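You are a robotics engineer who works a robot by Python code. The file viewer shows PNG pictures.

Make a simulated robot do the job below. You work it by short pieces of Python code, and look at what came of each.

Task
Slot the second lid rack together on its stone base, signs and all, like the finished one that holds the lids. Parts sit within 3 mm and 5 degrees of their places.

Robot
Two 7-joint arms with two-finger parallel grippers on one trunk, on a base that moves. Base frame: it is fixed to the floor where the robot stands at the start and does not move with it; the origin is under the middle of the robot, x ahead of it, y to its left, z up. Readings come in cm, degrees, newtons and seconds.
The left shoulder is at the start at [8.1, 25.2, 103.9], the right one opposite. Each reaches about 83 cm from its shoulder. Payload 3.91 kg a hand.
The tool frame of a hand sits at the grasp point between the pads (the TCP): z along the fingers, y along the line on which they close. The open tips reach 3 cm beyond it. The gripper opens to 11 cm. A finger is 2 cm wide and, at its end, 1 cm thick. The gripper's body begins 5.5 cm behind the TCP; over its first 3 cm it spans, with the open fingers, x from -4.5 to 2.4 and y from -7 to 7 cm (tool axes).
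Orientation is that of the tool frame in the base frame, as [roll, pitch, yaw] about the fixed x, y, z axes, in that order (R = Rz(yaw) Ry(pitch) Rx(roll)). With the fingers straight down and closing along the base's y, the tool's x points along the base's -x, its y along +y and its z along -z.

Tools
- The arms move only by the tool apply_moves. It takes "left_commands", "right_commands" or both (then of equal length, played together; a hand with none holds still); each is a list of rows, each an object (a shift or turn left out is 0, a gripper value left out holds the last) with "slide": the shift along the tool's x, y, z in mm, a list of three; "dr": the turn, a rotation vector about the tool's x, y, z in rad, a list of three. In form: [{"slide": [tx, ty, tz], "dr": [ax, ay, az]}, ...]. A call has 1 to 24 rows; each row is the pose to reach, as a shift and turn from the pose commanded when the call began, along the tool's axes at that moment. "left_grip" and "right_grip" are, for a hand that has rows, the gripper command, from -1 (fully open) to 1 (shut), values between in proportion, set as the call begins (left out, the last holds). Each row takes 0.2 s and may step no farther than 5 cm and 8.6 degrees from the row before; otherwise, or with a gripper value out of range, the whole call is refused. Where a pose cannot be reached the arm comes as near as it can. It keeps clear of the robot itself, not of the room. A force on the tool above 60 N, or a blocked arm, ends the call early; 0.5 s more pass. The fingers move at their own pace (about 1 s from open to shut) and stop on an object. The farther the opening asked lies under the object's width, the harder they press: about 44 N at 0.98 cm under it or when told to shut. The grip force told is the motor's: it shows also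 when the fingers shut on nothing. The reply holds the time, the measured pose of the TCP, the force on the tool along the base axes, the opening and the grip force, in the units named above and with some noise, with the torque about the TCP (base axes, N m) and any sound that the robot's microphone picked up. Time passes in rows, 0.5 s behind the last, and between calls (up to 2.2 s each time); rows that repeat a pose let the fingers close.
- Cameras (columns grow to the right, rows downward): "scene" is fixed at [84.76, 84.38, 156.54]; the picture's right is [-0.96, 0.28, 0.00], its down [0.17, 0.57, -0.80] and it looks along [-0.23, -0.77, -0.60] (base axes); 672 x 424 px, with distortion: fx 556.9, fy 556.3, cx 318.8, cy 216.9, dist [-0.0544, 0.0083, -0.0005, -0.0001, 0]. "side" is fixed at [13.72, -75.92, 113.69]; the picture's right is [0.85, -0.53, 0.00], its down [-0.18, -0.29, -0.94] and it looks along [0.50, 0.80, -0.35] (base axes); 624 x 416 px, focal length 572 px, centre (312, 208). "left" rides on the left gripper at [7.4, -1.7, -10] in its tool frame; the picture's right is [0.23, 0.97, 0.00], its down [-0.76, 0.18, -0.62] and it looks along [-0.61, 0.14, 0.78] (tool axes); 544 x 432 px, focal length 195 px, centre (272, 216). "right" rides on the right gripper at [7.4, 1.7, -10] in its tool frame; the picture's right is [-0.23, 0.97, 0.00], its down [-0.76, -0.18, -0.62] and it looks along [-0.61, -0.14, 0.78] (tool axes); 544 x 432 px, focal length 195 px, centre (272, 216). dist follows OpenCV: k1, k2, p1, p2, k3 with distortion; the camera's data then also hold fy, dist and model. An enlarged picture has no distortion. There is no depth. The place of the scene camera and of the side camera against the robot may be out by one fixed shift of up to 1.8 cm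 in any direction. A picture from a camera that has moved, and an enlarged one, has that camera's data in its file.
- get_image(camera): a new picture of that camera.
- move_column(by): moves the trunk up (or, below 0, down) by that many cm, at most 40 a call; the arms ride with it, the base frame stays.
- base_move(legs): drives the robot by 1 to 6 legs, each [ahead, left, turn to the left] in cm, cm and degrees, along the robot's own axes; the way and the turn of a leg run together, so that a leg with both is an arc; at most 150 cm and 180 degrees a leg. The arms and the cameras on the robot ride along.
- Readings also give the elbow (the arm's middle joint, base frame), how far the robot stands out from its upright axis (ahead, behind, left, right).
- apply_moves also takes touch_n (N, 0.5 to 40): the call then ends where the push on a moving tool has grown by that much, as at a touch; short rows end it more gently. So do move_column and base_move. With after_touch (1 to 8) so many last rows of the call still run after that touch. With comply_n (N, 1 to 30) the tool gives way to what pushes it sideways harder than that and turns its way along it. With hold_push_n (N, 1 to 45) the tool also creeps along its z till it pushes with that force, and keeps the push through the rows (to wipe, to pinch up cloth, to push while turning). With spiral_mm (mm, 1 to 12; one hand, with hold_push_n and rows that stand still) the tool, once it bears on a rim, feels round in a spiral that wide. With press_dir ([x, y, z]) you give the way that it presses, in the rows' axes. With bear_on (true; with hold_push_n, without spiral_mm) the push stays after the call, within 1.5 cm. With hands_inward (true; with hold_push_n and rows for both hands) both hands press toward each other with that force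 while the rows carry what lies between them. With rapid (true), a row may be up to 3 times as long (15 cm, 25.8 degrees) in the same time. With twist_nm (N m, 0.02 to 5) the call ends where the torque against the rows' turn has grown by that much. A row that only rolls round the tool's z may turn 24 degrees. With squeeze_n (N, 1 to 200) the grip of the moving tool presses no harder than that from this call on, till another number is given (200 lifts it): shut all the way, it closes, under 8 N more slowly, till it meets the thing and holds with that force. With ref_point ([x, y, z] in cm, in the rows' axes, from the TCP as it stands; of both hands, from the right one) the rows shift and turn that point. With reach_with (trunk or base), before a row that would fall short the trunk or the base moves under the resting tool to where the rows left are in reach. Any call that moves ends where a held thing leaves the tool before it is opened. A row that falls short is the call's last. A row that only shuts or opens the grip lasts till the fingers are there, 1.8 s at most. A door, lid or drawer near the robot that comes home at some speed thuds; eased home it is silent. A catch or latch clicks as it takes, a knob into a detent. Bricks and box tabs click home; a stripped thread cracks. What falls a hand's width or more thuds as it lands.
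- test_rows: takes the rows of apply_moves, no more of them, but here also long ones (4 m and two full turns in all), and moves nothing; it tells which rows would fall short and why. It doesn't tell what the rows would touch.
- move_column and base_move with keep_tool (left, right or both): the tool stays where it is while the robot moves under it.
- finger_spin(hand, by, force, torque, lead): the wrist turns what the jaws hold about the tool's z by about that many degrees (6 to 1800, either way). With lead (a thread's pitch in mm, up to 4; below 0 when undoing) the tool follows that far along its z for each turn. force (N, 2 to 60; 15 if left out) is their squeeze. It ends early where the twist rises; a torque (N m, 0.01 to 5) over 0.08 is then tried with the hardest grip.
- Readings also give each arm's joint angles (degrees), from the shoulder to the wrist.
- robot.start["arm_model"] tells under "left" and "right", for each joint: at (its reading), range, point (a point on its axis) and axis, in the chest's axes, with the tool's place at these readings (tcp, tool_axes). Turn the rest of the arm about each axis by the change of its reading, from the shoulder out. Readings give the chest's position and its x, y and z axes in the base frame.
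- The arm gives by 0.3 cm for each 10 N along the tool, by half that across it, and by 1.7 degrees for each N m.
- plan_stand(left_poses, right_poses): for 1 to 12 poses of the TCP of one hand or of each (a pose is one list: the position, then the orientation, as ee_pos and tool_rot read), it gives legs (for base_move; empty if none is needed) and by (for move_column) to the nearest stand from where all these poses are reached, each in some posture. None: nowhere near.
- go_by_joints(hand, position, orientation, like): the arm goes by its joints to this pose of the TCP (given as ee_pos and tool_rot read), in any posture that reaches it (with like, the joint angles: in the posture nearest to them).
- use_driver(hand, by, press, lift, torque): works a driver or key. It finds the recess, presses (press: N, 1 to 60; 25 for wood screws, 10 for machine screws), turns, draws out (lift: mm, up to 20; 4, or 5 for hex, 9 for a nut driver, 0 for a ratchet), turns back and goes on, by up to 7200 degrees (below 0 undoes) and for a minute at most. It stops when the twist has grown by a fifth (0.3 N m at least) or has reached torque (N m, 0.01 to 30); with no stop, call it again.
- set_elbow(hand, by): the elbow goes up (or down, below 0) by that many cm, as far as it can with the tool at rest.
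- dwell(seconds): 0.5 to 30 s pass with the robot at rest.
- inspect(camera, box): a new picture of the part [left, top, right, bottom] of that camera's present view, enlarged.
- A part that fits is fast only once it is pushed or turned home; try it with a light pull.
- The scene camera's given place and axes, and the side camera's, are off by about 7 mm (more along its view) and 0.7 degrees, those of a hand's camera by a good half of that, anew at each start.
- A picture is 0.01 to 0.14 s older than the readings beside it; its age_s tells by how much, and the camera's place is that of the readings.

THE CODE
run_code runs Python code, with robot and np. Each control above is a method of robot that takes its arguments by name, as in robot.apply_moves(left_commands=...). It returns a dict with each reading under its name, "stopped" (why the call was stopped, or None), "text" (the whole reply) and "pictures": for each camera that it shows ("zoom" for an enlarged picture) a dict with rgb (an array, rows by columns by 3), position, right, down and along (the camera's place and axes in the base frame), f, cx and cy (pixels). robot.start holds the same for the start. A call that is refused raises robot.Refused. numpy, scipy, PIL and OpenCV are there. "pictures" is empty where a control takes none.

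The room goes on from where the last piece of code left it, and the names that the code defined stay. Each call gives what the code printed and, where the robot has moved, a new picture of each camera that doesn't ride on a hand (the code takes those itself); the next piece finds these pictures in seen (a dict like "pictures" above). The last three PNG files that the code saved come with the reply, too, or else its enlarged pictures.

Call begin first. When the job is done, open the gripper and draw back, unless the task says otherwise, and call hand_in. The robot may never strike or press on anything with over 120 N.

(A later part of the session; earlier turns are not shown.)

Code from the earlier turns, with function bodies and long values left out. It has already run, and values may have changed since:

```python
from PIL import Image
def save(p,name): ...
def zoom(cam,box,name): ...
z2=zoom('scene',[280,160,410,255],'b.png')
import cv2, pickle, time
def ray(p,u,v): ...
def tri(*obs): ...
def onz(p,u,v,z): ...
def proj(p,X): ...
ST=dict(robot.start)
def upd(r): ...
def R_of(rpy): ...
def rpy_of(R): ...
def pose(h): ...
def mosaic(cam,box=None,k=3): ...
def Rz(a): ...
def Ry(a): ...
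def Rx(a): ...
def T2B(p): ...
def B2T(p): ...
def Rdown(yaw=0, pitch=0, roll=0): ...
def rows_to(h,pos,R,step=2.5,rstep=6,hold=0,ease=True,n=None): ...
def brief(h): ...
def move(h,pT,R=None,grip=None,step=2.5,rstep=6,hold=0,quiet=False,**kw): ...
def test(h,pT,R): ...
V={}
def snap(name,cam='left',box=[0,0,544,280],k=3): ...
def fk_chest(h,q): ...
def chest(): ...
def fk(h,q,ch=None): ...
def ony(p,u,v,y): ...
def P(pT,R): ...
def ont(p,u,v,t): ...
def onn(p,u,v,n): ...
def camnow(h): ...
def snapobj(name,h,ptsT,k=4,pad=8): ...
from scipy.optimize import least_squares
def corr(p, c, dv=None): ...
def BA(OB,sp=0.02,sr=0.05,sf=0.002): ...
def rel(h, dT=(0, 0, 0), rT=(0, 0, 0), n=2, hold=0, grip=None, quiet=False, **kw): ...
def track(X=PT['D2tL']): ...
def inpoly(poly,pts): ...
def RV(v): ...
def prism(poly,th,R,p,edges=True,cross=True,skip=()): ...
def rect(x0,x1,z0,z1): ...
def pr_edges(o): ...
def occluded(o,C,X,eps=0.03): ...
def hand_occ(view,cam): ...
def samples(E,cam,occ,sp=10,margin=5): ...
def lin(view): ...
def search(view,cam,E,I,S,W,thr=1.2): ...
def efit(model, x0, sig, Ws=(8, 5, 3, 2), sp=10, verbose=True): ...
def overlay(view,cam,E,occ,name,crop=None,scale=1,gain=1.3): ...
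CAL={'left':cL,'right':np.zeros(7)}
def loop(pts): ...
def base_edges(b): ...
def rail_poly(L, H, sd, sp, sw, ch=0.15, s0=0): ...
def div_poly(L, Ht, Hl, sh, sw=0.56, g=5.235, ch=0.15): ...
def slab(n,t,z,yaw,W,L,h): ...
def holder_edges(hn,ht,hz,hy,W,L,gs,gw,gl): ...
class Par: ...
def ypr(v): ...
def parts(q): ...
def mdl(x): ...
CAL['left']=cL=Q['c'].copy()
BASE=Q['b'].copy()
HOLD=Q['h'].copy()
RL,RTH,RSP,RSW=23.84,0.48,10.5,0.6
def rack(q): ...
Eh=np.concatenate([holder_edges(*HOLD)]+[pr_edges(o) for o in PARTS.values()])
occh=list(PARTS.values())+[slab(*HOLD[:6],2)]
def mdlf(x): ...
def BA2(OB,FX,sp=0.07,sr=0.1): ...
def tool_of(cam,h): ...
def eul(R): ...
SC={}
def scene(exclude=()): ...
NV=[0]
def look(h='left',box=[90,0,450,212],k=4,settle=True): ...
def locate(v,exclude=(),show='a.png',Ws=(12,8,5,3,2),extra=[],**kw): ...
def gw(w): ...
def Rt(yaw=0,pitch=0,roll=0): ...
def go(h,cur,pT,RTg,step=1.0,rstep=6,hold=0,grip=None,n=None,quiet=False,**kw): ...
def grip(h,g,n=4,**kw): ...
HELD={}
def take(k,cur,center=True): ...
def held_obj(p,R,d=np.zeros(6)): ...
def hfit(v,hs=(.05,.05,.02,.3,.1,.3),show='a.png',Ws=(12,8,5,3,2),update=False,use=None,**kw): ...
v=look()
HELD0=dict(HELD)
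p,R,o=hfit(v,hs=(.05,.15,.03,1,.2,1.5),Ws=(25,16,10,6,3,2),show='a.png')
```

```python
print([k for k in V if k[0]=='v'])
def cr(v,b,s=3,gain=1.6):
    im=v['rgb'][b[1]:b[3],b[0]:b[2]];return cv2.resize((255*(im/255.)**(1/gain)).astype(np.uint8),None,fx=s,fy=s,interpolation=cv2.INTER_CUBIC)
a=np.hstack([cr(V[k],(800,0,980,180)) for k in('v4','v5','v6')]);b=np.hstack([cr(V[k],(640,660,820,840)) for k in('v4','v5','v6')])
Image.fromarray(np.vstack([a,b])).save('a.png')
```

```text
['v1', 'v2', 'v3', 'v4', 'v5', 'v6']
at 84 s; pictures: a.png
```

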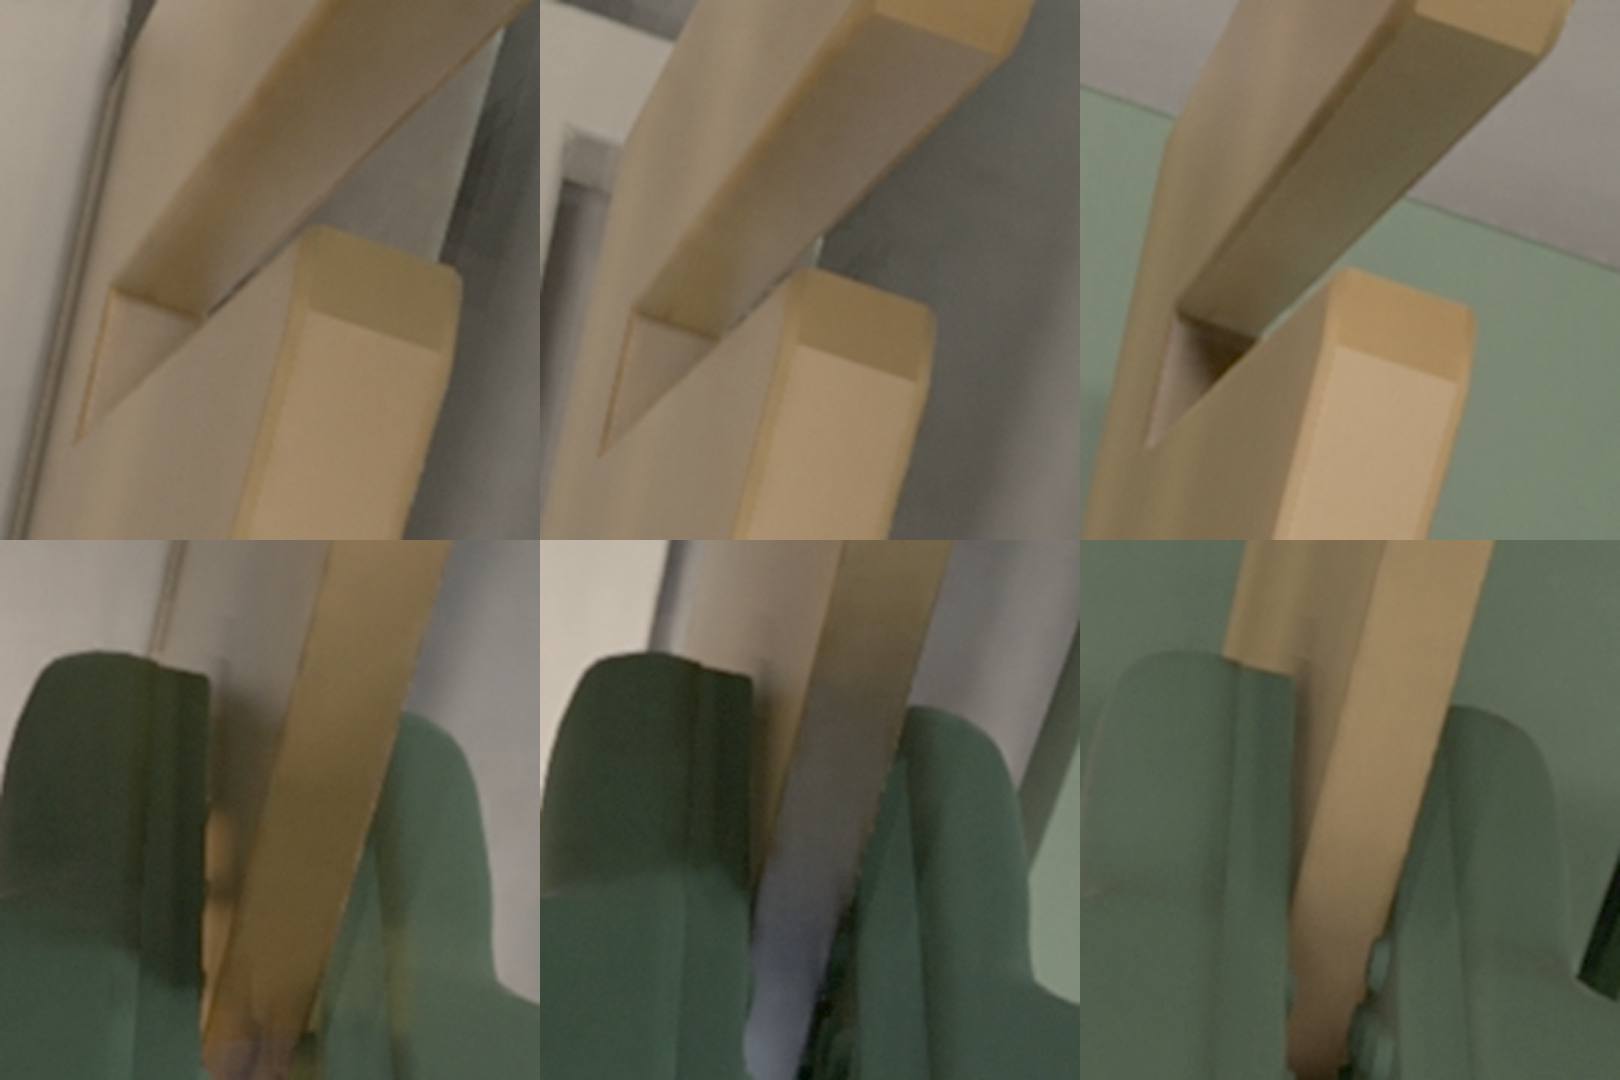

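```python
HELD['poly']=np.array(rail_poly(RL,10.33,6.62,RSP,RSW,ch=0.19))
HELD['p']=HELD0['p']+[0,0,0.9]
p,R,o=hfit(v,hs=(.2,.1,.5,1,1.5,1),Ws=(12,8,6,3,2),show='a.png',crop=(560,0,1060,848),scale=1.6)
CAL['scene']=np.zeros(7);CAL['side']=np.zeros(7)
vs=snap('s1','scene',[275,195,385,345],6);save(vs,'b.png')
print({k:vs[k] for k in('f','cx','cy')})
```

```text
n/med: [(641, 0.14)]
true tcp [54.974, 20.364, 88.15] [-0.08  0.32 87.8 ] dv [ 0.03  0.02  0.04 -0.17 -0.02  0.01] held d [0.037, -0.01, -0.036, -0.123, -0.202, 0.029] sd [0.007, 0.007, 0.042, 0.028, 0.072, 0.024]
{'f': 3341.3999999999996, 'cx': 262.80000000000007, 'cy': 131.40000000000003}
at 84 s; pictures: a.png, b.png
```

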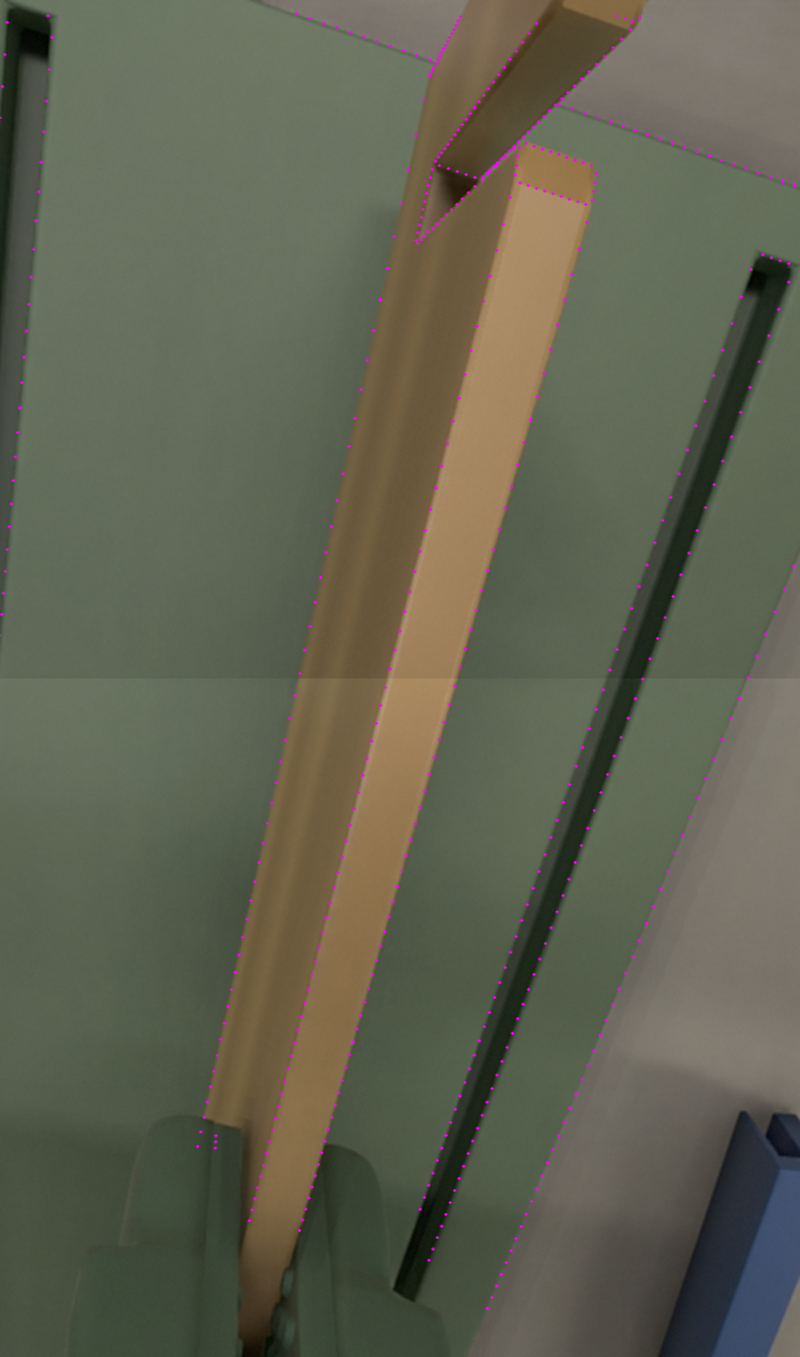

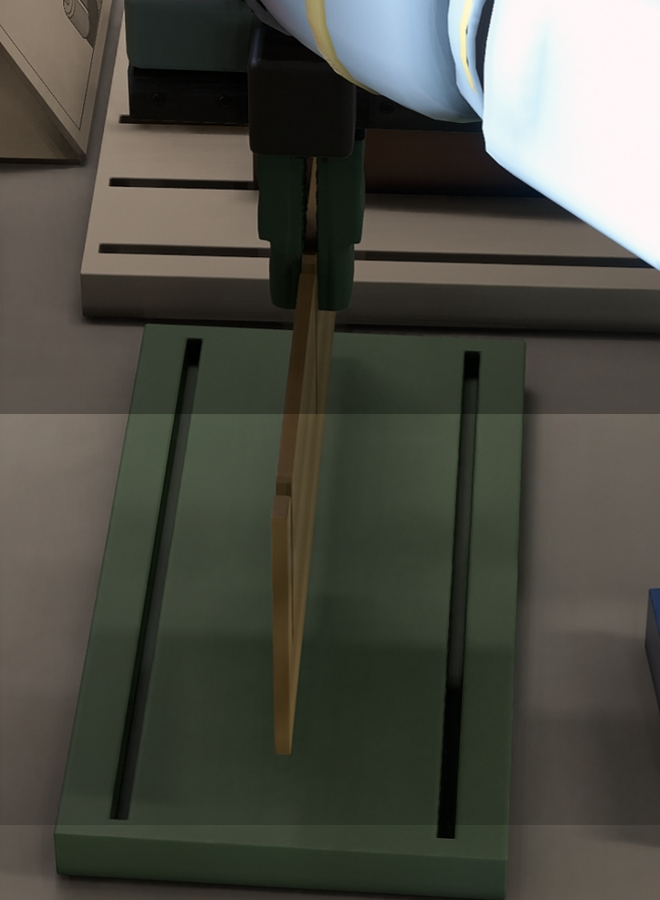

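```python
Eb=base_edges(BASE);cn=Eb[:4,0];print(cn)
Ehh=holder_edges(*HOLD)
P3=np.r_[cn,[Ehh[2,0]]];P2=np.array([(527,342),(146,324),(54,833),(508,860),(80,275)]);print(P3[-1])
s=least_squares(lambda c:np.r_[(proj(corr(vs,np.r_[c,0]),P3)-P2).ravel(),c[:3]/1.0,c[3:]/0.7],np.zeros(6));print(s.x,s.fun)
CAL['scene']=np.r_[s.x,0]
# refine with the start picture of the holder as well
z2['cam']='scene'
E0=np.concatenate([Eb,Eh]);
md=lambda x:[(vs,corr(vs,np.r_[x,0]),np.concatenate([Eb,Ehh]),[o,slab(*BASE[:6],2)]),(z2,corr(z2,np.r_[x,0]),E0,occh)]
x,sd=efit(md,s.x,[1,1,1,.7,.7,.7],Ws=(8,5,3,2));print(x,sd);CAL['scene']=np.r_[x,0]
overlay(*md(x)[1],'b.png',scale=1.6)
def hfit2(v,others=(),hs=(.05,.05,.02,.3,.1,.3),show=True,Ws=(8,5,3,2),update=False,crop=(560,0,1060,848),scale=1.4):
    h=v['cam'];E,occ=scene()
    def md(x):
        cam=corr(v,CAL[h],x[:6]);p,R=tool_of(cam,h);o=held_obj(p,R,x[6:12]);EE=np.concatenate([E,pr_edges(o)])
        ho=hand_occ(v,cam)
        return [(v,cam,EE,occ+[o])]+[(u,corr(u,CAL[u['cam']],x[12+6*i:18+6*i]),EE,occ+[o]+ho) for i,u in enumerate(others)]
    sg=[.1,.1,.1,.15,.15,.15]+list(hs)
    for u in others: sg+=([.02,.02,.02,.005,.005,.005] if u['cam'] in('scene','side') else [.1,.1,.1,.15,.15,.15])
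    x,sd=efit(md,np.zeros(len(sg)),sg,Ws=Ws)
    M=md(x);cam=M[0][1];p,R=tool_of(cam,h);v['dv']=x[:6];v['true']=(p,R);o=held_obj(p,R,x[6:12])
    print('true tcp',np.round(p,3).tolist(),eul(R),'dv',x[:6],'\nheld d',np.round(x[6:12],3).tolist(),'sd',np.round(sd[6:12],3).tolist(),x[12:])
    if show:
        overlay(*M[0],'a.png',crop=crop,scale=scale)
        for u,nm in zip(M[1:],('b.png','c.png')): overlay(*u,nm,scale=1.4,gain=1.6)
    if update:
        D=RV(x[9:12]);HELD['R']=D@HELD['R'];HELD['p']=D@HELD['p']+x[6:9]
    return p,R,o
RB=Rz(BASE[3]);PB=BASE[:3].copy()
def inbase(o):
    return RB.T@(o['p']-PB),RB.T@o['R']
def railrep(o):
    H=-o['poly'][0,1];c=np.array([[-RL/2,0,-H],[RL/2,0,-H],[0,0,0]])@o['R'].T+o['p'];c=(c-PB)@RB
    print('bottom ends',np.round(c[0],3).tolist(),np.round(c[1],3).tolist(),'top mid',np.round(c[2],3).tolist())
p,R,o=hfit2(v,[vs],hs=(.2,.1,.5,1,1.5,1),update=True);railrep(o)
```

```text
[[47.33  9.48 74.28]
 [61.81  8.9  74.28]
 [62.83 34.47 74.28]
 [48.35 35.04 74.28]]
[64.56  5.95 74.24]
[-0.02  0.32  1.3   0.55 -0.04  0.66] [-0.53  0.13 -0.39 -0.09  0.11  0.07 -0.    0.07  0.8  -0.2  -0.02  0.32  1.3   0.79 -0.05  0.95]
n/med: [(682, 0.29), (623, 0.24)]
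[ 0.24  0.11  1.42  0.42 -0.12  0.83] [0.04 0.04 0.03 0.02 0.02 0.02]
n/med: [(641, 0.15), (764, 0.27)]
true tcp [54.989, 20.376, 88.146] [-0.03  0.37 87.79] dv [ 0.05  0.04  0.04 -0.22  0.03  0.  ] 
held d [0.038, -0.011, -0.031, -0.103, -0.197, 0.051] sd [0.006, 0.005, 0.03, 0.026, 0.065, 0.019] [-0.   -0.01 -0.    0.    0.    0.  ]
bottom ends [0.012, -12.095, 3.216] [-0.051, 11.745, 3.045] top mid [-0.029, -0.101, 13.46]
at 84 s; pictures: a.png, b.png
```

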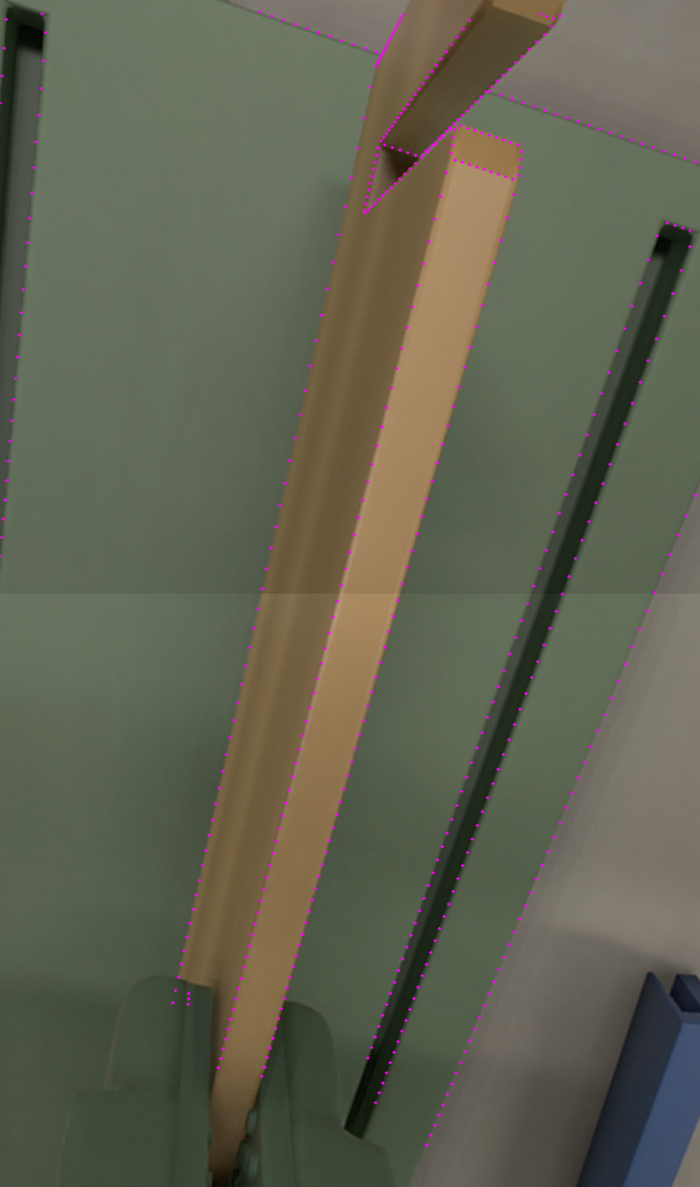

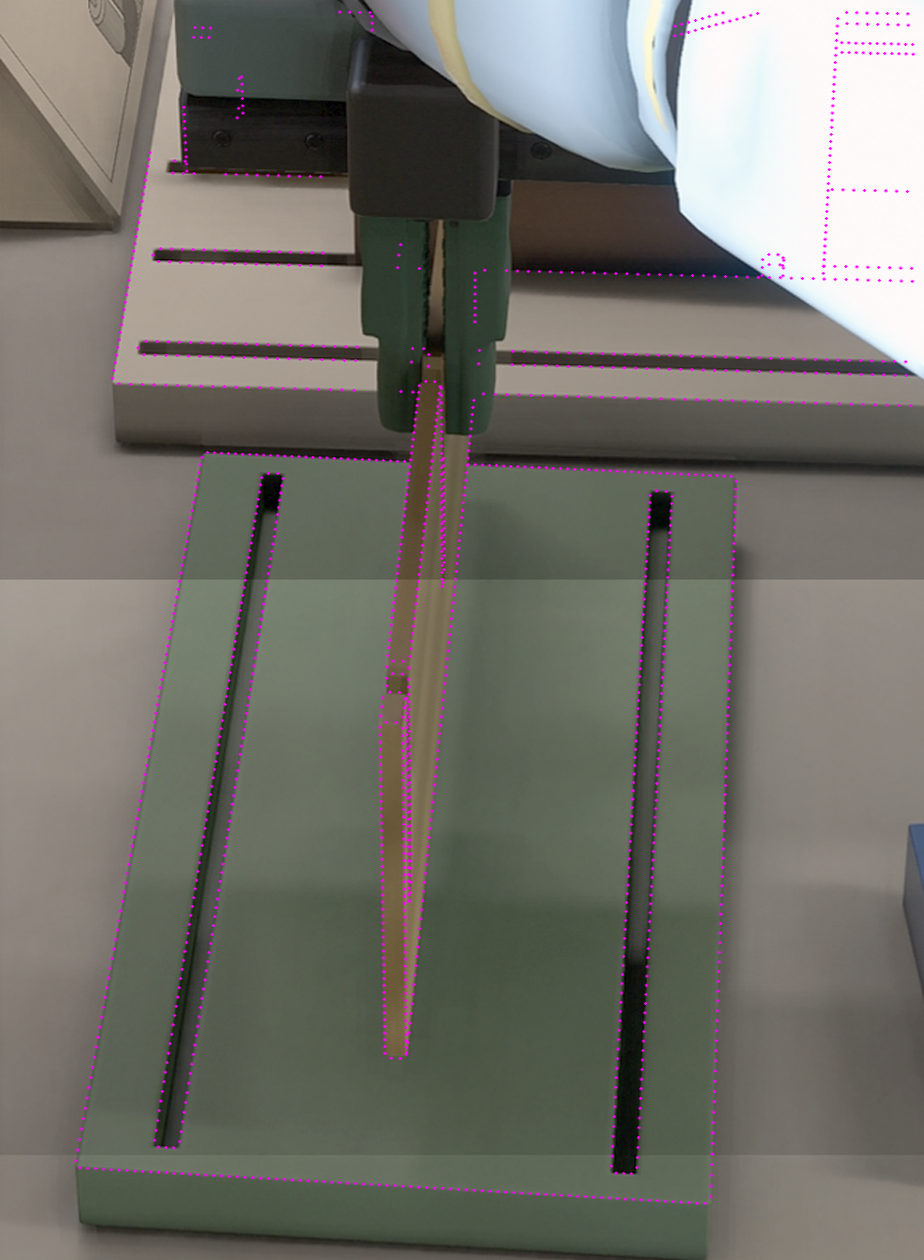

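```python
def tool_for(pb,Rb):
    Rp=RB@Rb;Rt_=Rp@HELD['R'].T
    return PB+RB@np.array(pb,float)-Rt_@HELD['p'],Rt_
GN,GF=-5.247,5.24
def meas(update=False,sbox=[275,240,385,345],**kw):
    v=look(box=[160,0,420,210]);u=snap('s','scene',sbox,6)
    return hfit2(v,[u],update=update,crop=(280,0,780,840),**kw)
r=go('left',(p,R),*tool_for([GN,0,10.33+1.5],Rz(90)),step=1)
v=look(box=[160,0,420,210]);p,R,o=hfit2(v,hs=(.005,.005,.005,.02,.02,.02),Ws=(12,8,5,3,2),show=False);railrep(o)
r=go('left',(p,R),*tool_for([GN,0,10.33+0.4],Rz(90)),step=0.4)
p,R,o=meas(hs=(.01,.01,.01,.03,.03,.03));railrep(o)
```

```text
left T=[49.89 20.78 86.48] rpy=[ 0.   0.2 87.8] F=[ 1.28 -0.93 -0.3 ] M=[0.02 0.05 0.04] w=0.42 g=43.9 stop=None
n/med: [(396, 0.15)]
true tcp [49.911, 20.647, 86.296] [ 0.15  0.36 87.75] dv [ 0.02 -0.02 -0.18 -0.13 -0.   -0.02] 
held d [-0.001, -0.002, 0.0, 0.017, -0.004, -0.001] sd [0.002, 0.002, 0.005, 0.014, 0.019, 0.015] []
bottom ends [-5.11, -12.023, 1.363] [-5.155, 11.817, 1.197] top mid [-5.111, -0.031, 11.61]
left T=[49.78 20.9  85.52] rpy=[ 0.1 -0.3 87.8] F=[-0.42  0.59 -0.8 ] M=[0.01 0.01 0.  ] w=0.42 g=43.9 stop=None
n/med: [(373, 0.15), (519, 0.27)]
true tcp [49.593, 20.644, 85.463] [-0.6  -0.22 87.8 ] dv [-0.19 -0.03 -0.13 -0.06 -0.64  0.08] 
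held d [-0.001, 0.001, 0.004, 0.008, -0.013, -0.02] sd [0.003, 0.002, 0.009, 0.016, 0.027, 0.017] [ 0.01  0.    0.   -0.    0.    0.  ]
bottom ends [-5.279, -11.929, 0.419] [-5.353, 11.911, 0.498] top mid [-5.428, -0.043, 10.788]
at 87 s; pictures: scene, side, a.png, b.png
```

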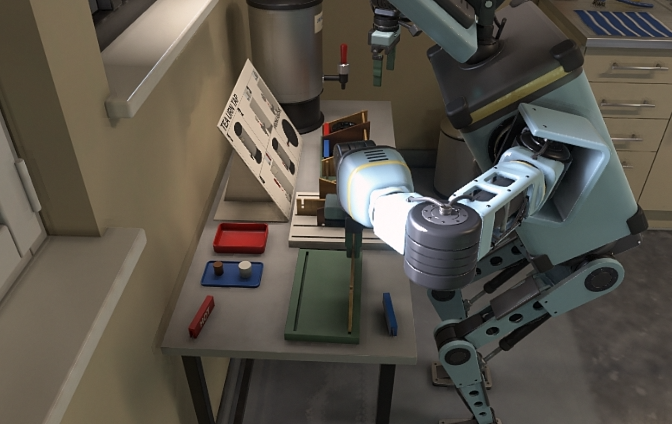

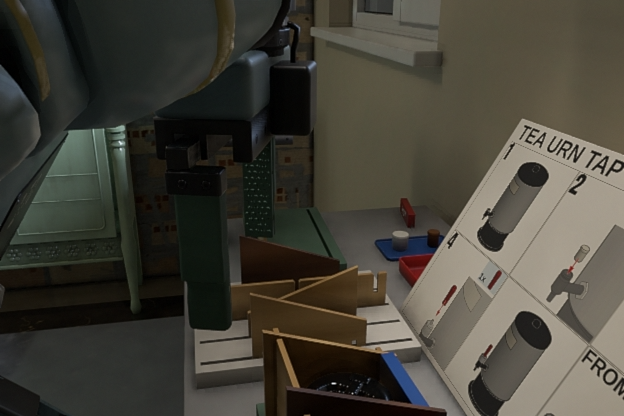

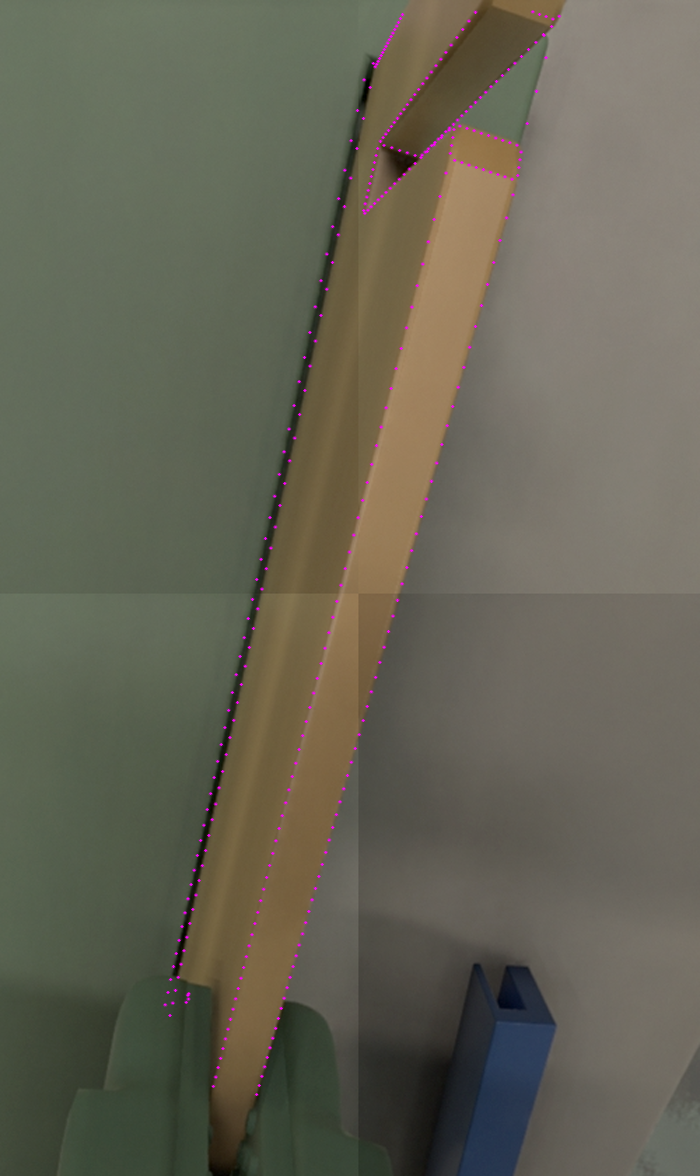

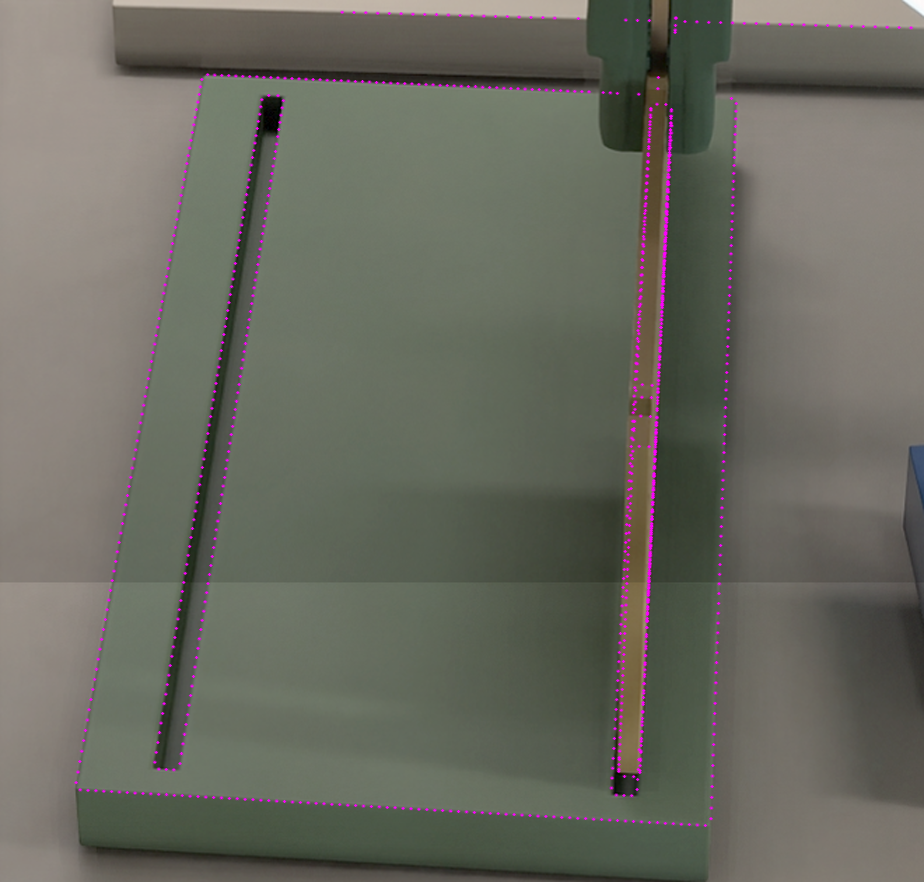

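```python
def hfit2(v,others=(),hs=(.005,.005,.005,.02,.02,.02),show=True,Ws=(8,5,3,2),update=False,crop=None,scale=1.4,drop=None,hdrop=None):
    h=v['cam'];E,occ=scene();Ef=E if drop is None else np.delete(E,drop,0)
    def md(x,full=False):
        cam=corr(v,CAL[h],x[:6]);p,R=tool_of(cam,h);o=held_obj(p,R,x[6:12]);Eo=pr_edges(o)
        if hdrop is not None and not full: Eo=np.delete(Eo,hdrop,0)
        EE=np.concatenate([E if full else Ef,Eo]);ho=hand_occ(v,cam)
        return [(v,cam,EE,occ+[o])]+[(u,corr(u,CAL[u['cam']],x[12+6*i:18+6*i]),EE,occ+[o]+ho) for i,u in enumerate(others)]
    sg=[.08,.08,.08,.12,.12,.12]+list(hs)
    for u in others: sg+=([.02,.02,.02,.005,.005,.005] if u['cam'] in('scene','side') else [.1,.1,.1,.15,.15,.15])
    x,sd=efit(md,np.zeros(len(sg)),sg,Ws=Ws)
    M=md(x,True);cam=M[0][1];p,R=tool_of(cam,h);v['dv']=x[:6];v['true']=(p,R);o=held_obj(p,R,x[6:12])
    print('true tcp',np.round(p,3).tolist(),eul(R),'dv',x[:6],'held d',np.round(x[6:12],3).tolist())
    if show:
        overlay(*M[0],'a.png',crop=crop,scale=scale,gain=1.5)
        for u,nm in zip(M[1:],('b.png','c.png')): overlay(*u,nm,scale=1.4,gain=1.6)
    if update:
        D=RV(x[9:12]);HELD['R']=D@HELD['R'];HELD['p']=D@HELD['p']+x[6:9]
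    return p,R,o
v=V['v%d'%NV[0]]
p,R,o=hfit2(v,[V['s']],drop=[4,5,6,7],hdrop=[0,1],Ws=(12,8,5,3,2));railrep(o)
```

```text
n/med: [(277, 0.13), (413, 0.33)]
true tcp [49.6, 20.747, 85.562] [-0.43 -0.26 87.81] dv [-0.15  0.07 -0.04 -0.02 -0.47  0.1 ] held d [-0.001, -0.001, 0.001, 0.009, -0.006, -0.011]
bottom ends [-5.305, -11.819, 0.516] [-5.381, 12.021, 0.607] top mid [-5.425, 0.061, 10.891]
at 87 s; pictures: a.png, b.png
```

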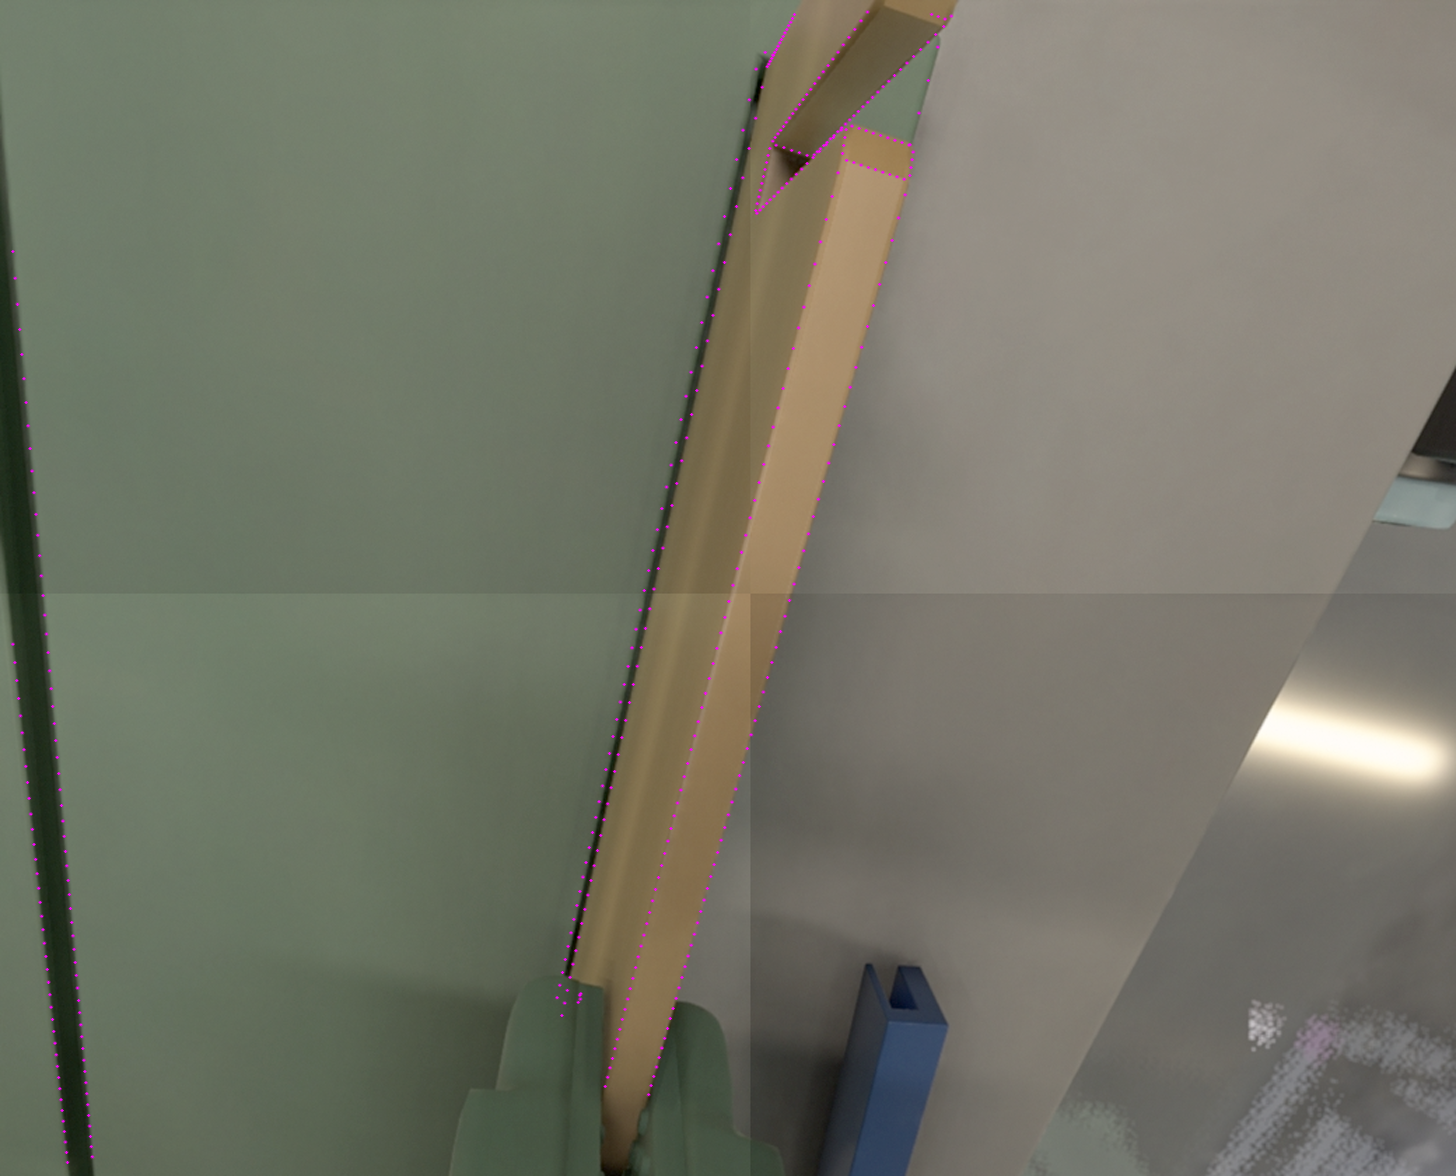

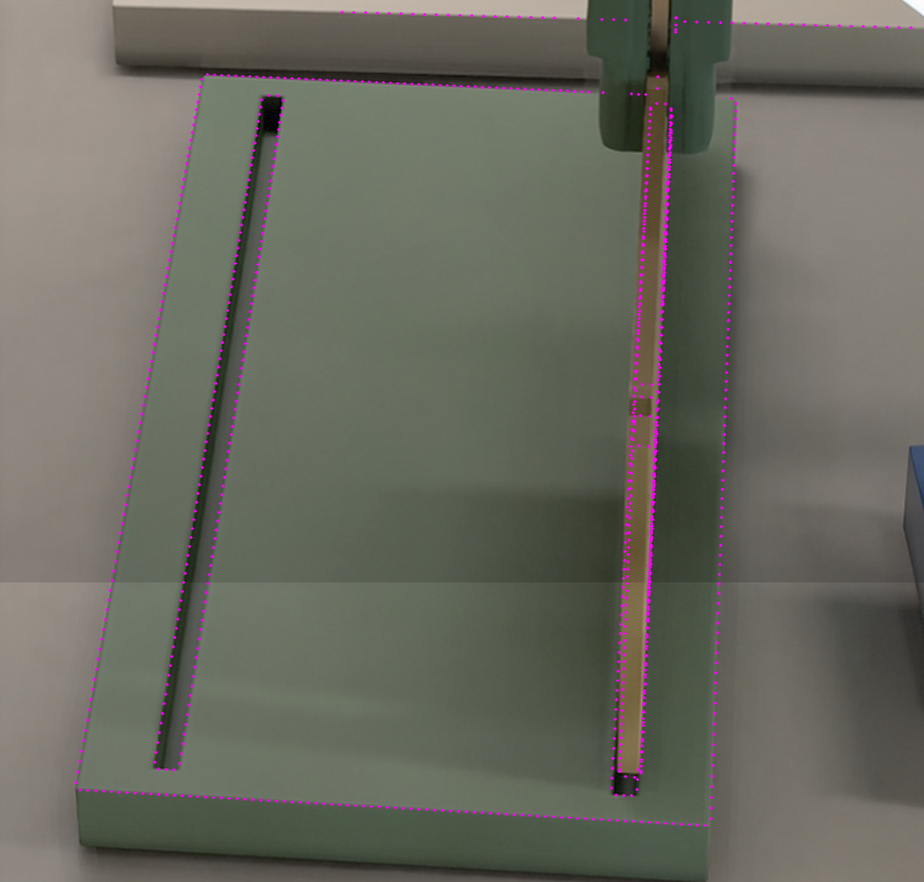

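```python
v=look(box=[100,0,400,212]);u=snap('s','scene',[275,240,385,345],6)
p,R,o=hfit2(v,[],drop=[],hdrop=[],Ws=(5,3,2,1.5),show=False);railrep(o)
za=robot.inspect(camera='left',box=[260,0,350,72])['pictures']['zoom']
zb=robot.inspect(camera='scene',box=[300,285,412,356])['pictures']['zoom']
E,occ=scene();EE=np.concatenate([E,pr_edges(o)])
overlay(za,corr(za,cL,v['dv']),EE,occ+[o],'a.png',crop=(130,0,350,220),scale=4,gain=1.7)
overlay(zb,corr(zb,CAL['scene']),EE,occ+[o],'b.png',crop=(240,200,380,330),scale=6,gain=1.7)
```

```text
n/med: [(469, 0.23)]
true tcp [49.694, 20.666, 85.547] [-0.13 -0.18 87.76] dv [-0.01  0.   -0.05 -0.08 -0.17  0.05] held d [-0.001, -0.002, 0.001, 0.008, -0.005, -0.004]
bottom ends [-5.272, -11.913, 0.516] [-5.327, 11.927, 0.573] top mid [-5.328, -0.017, 10.875]
at 88 s; pictures: scene, side, a.png, b.png
```

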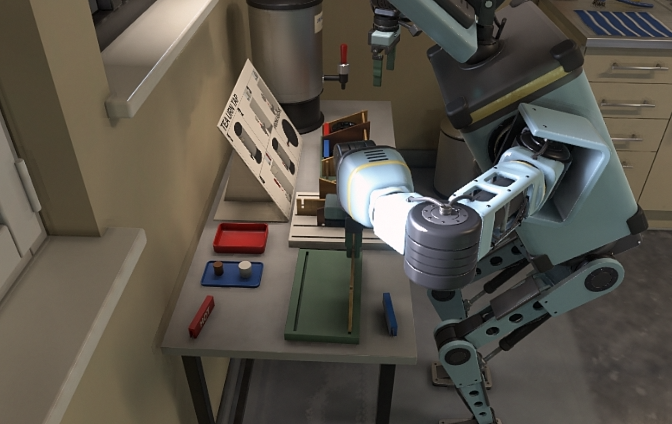

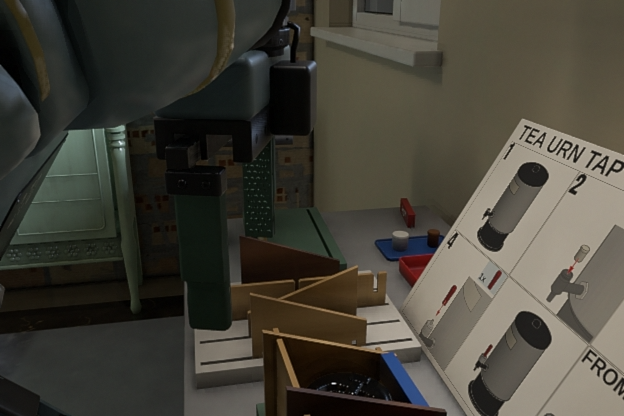

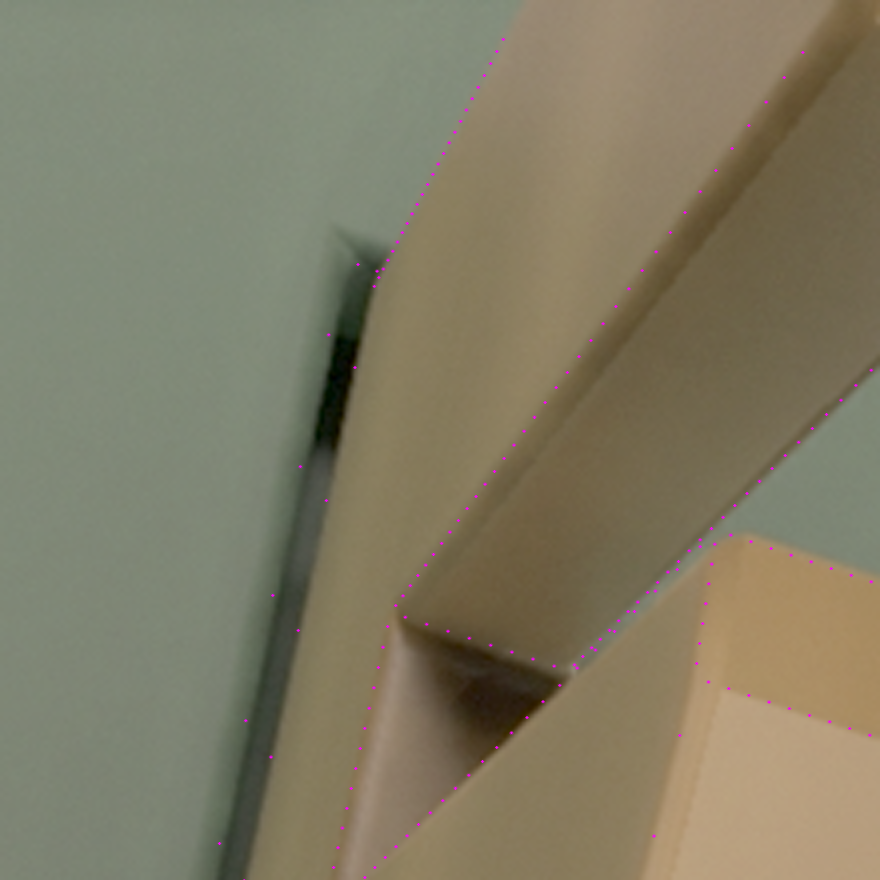

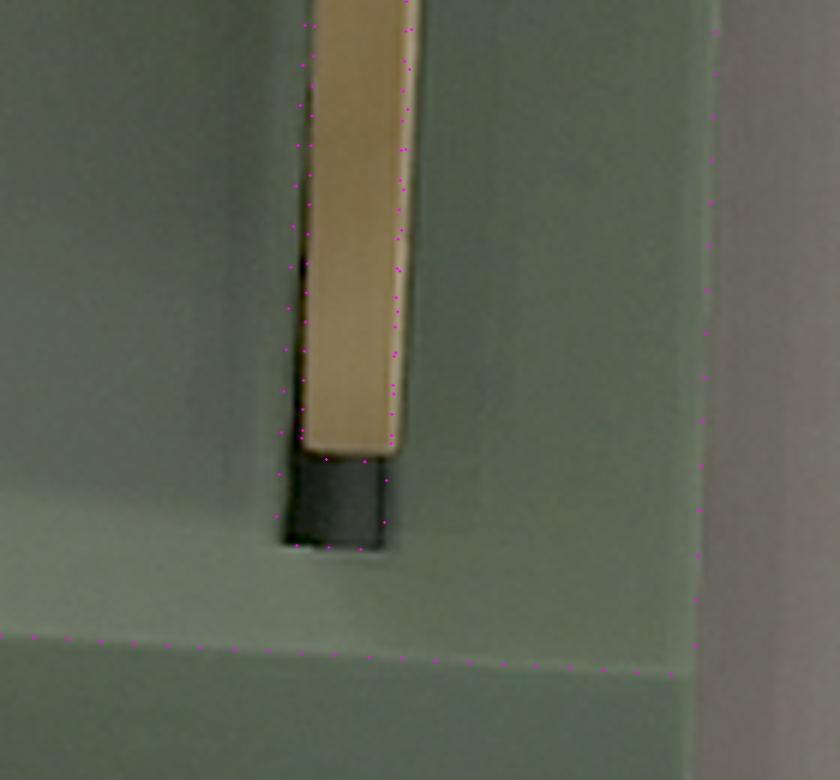

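```python
r=go('left',(p,R),*tool_for([GN,0,10.33+0.3],Rz(90)),step=0.2)
v=look(box=[100,0,400,212]);p,R,o=hfit2(v,[],Ws=(6,4,3,2,1.5),show=False);railrep(o)
def down(h,d,n,touch=4,**kw):
    r=rel(h,(0,0,-d),n=n,touch_n=touch,**kw);return r
b=inbase(o)[0]
Image.new('RGB',(8,8)).save('a.png')
```

```text
left T=[49.85 20.71 85.33] rpy=[ 0.1 -0.3 87.8] F=[-1.24  0.2  -0.8 ] M=[-0.    0.01 -0.02] w=0.42 g=44.1 stop=None
n/med: [(458, 0.24)]
true tcp [49.712, 20.764, 85.328] [-0.05 -0.18 87.76] dv [-0.04  0.   -0.08 -0.05 -0.16  0.1 ] held d [-0.001, -0.002, 0.001, 0.004, -0.006, -0.006]
bottom ends [-5.276, -11.813, 0.296] [-5.328, 12.027, 0.354] top mid [-5.314, 0.082, 10.655]
at 89 s; pictures: scene, side, a.png
```

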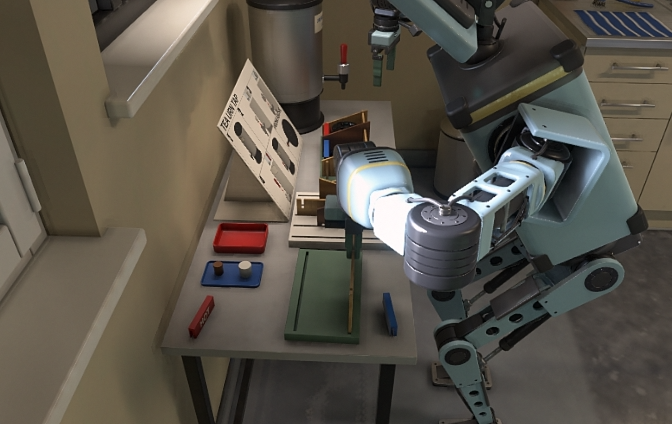

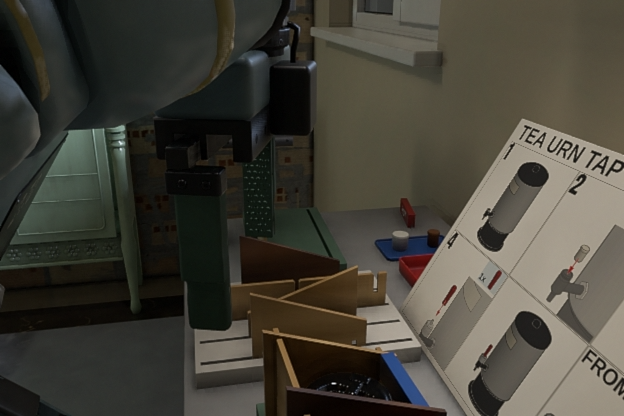

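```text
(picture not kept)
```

```python
def relb(db,rb=(0,0,0),h='left',ref=None,**kw):
    # shift in base-part axes (cm); turn (deg) about point ref (table frame) given true pose p
    d=RB@np.array(db,float);rv=RB@np.array(rb,float)
    if ref is not None: d=d+RV(rv)@(p-ref)-(p-ref)
    return rel(h,d,rv,**kw)
r=relb((0.055,-0.1,0),(0,0,-0.05),n=2)
v=look(box=[100,0,400,212]);p,R,o=hfit2(v,[],Ws=(6,4,3,2,1.5),show=False);railrep(o)
Image.new('RGB',(8,8)).save('a.png')
```

```text
left T=[49.75 20.69 85.27] rpy=[ 0.1 -0.3 87.8] F=[-0.28 -0.42 -1.1 ] M=[-0.   -0.02 -0.03] w=0.42 g=44.0 stop=None
n/med: [(463, 0.25)]
true tcp [49.715, 20.68, 85.297] [-0.07 -0.19 87.77] dv [-0.07  0.   -0.05  0.01 -0.14 -0.05] held d [-0.001, -0.002, 0.001, 0.006, -0.007, -0.005]
bottom ends [-5.263, -11.894, 0.264] [-5.318, 11.945, 0.326] top mid [-5.308, -0.001, 10.625]
at 90 s; pictures: scene, side, a.png
```

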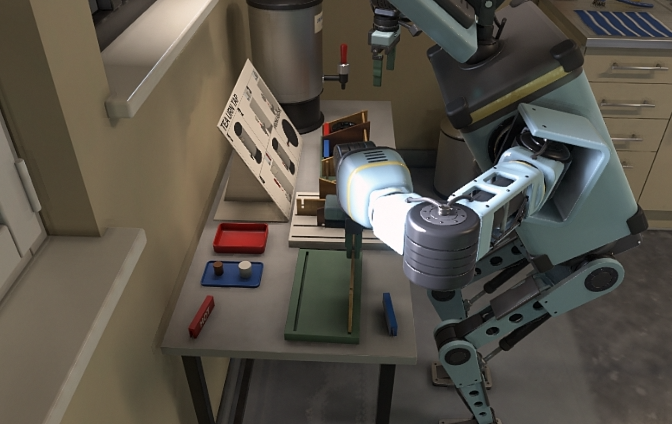

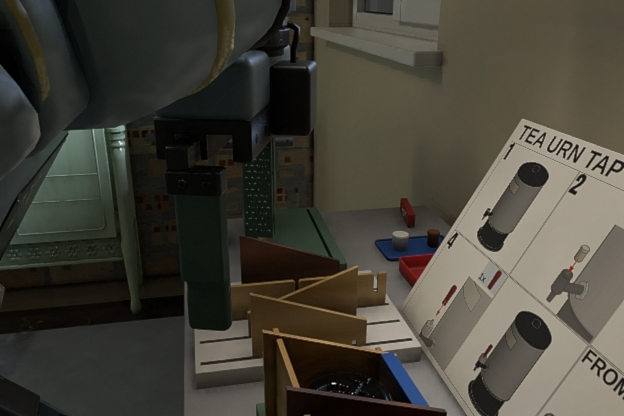

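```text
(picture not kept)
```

```python
r=down('left',0.75,8,touch=5)
v=look(box=[100,0,400,212]);p,R,o=hfit2(v,[],hs=(.01,.01,.02,.1,.1,.1),Ws=(6,4,3,2,1.5),hdrop=[0,1],show=True,scale=1);railrep(o)
```

```text
left T=[49.88 20.69 84.63] rpy=[ 0.2 -0.3 87.8] F=[-0.29  0.53 -0.8 ] M=[-0.01 -0.01 -0.03] w=0.42 g=44.2 stop=None
n/med: [(420, 0.19)]
true tcp [49.754, 20.582, 84.551] [-0.11 -0.28 87.79] dv [-0.09 -0.06 -0.15 -0.   -0.16  0.06] held d [-0.001, 0.0, -0.006, -0.029, -0.039, 0.011]
bottom ends [-5.221, -11.969, -0.497] [-5.28, 11.871, -0.384] top mid [-5.268, -0.098, 9.889]
at 92 s; pictures: scene, side, a.png
```

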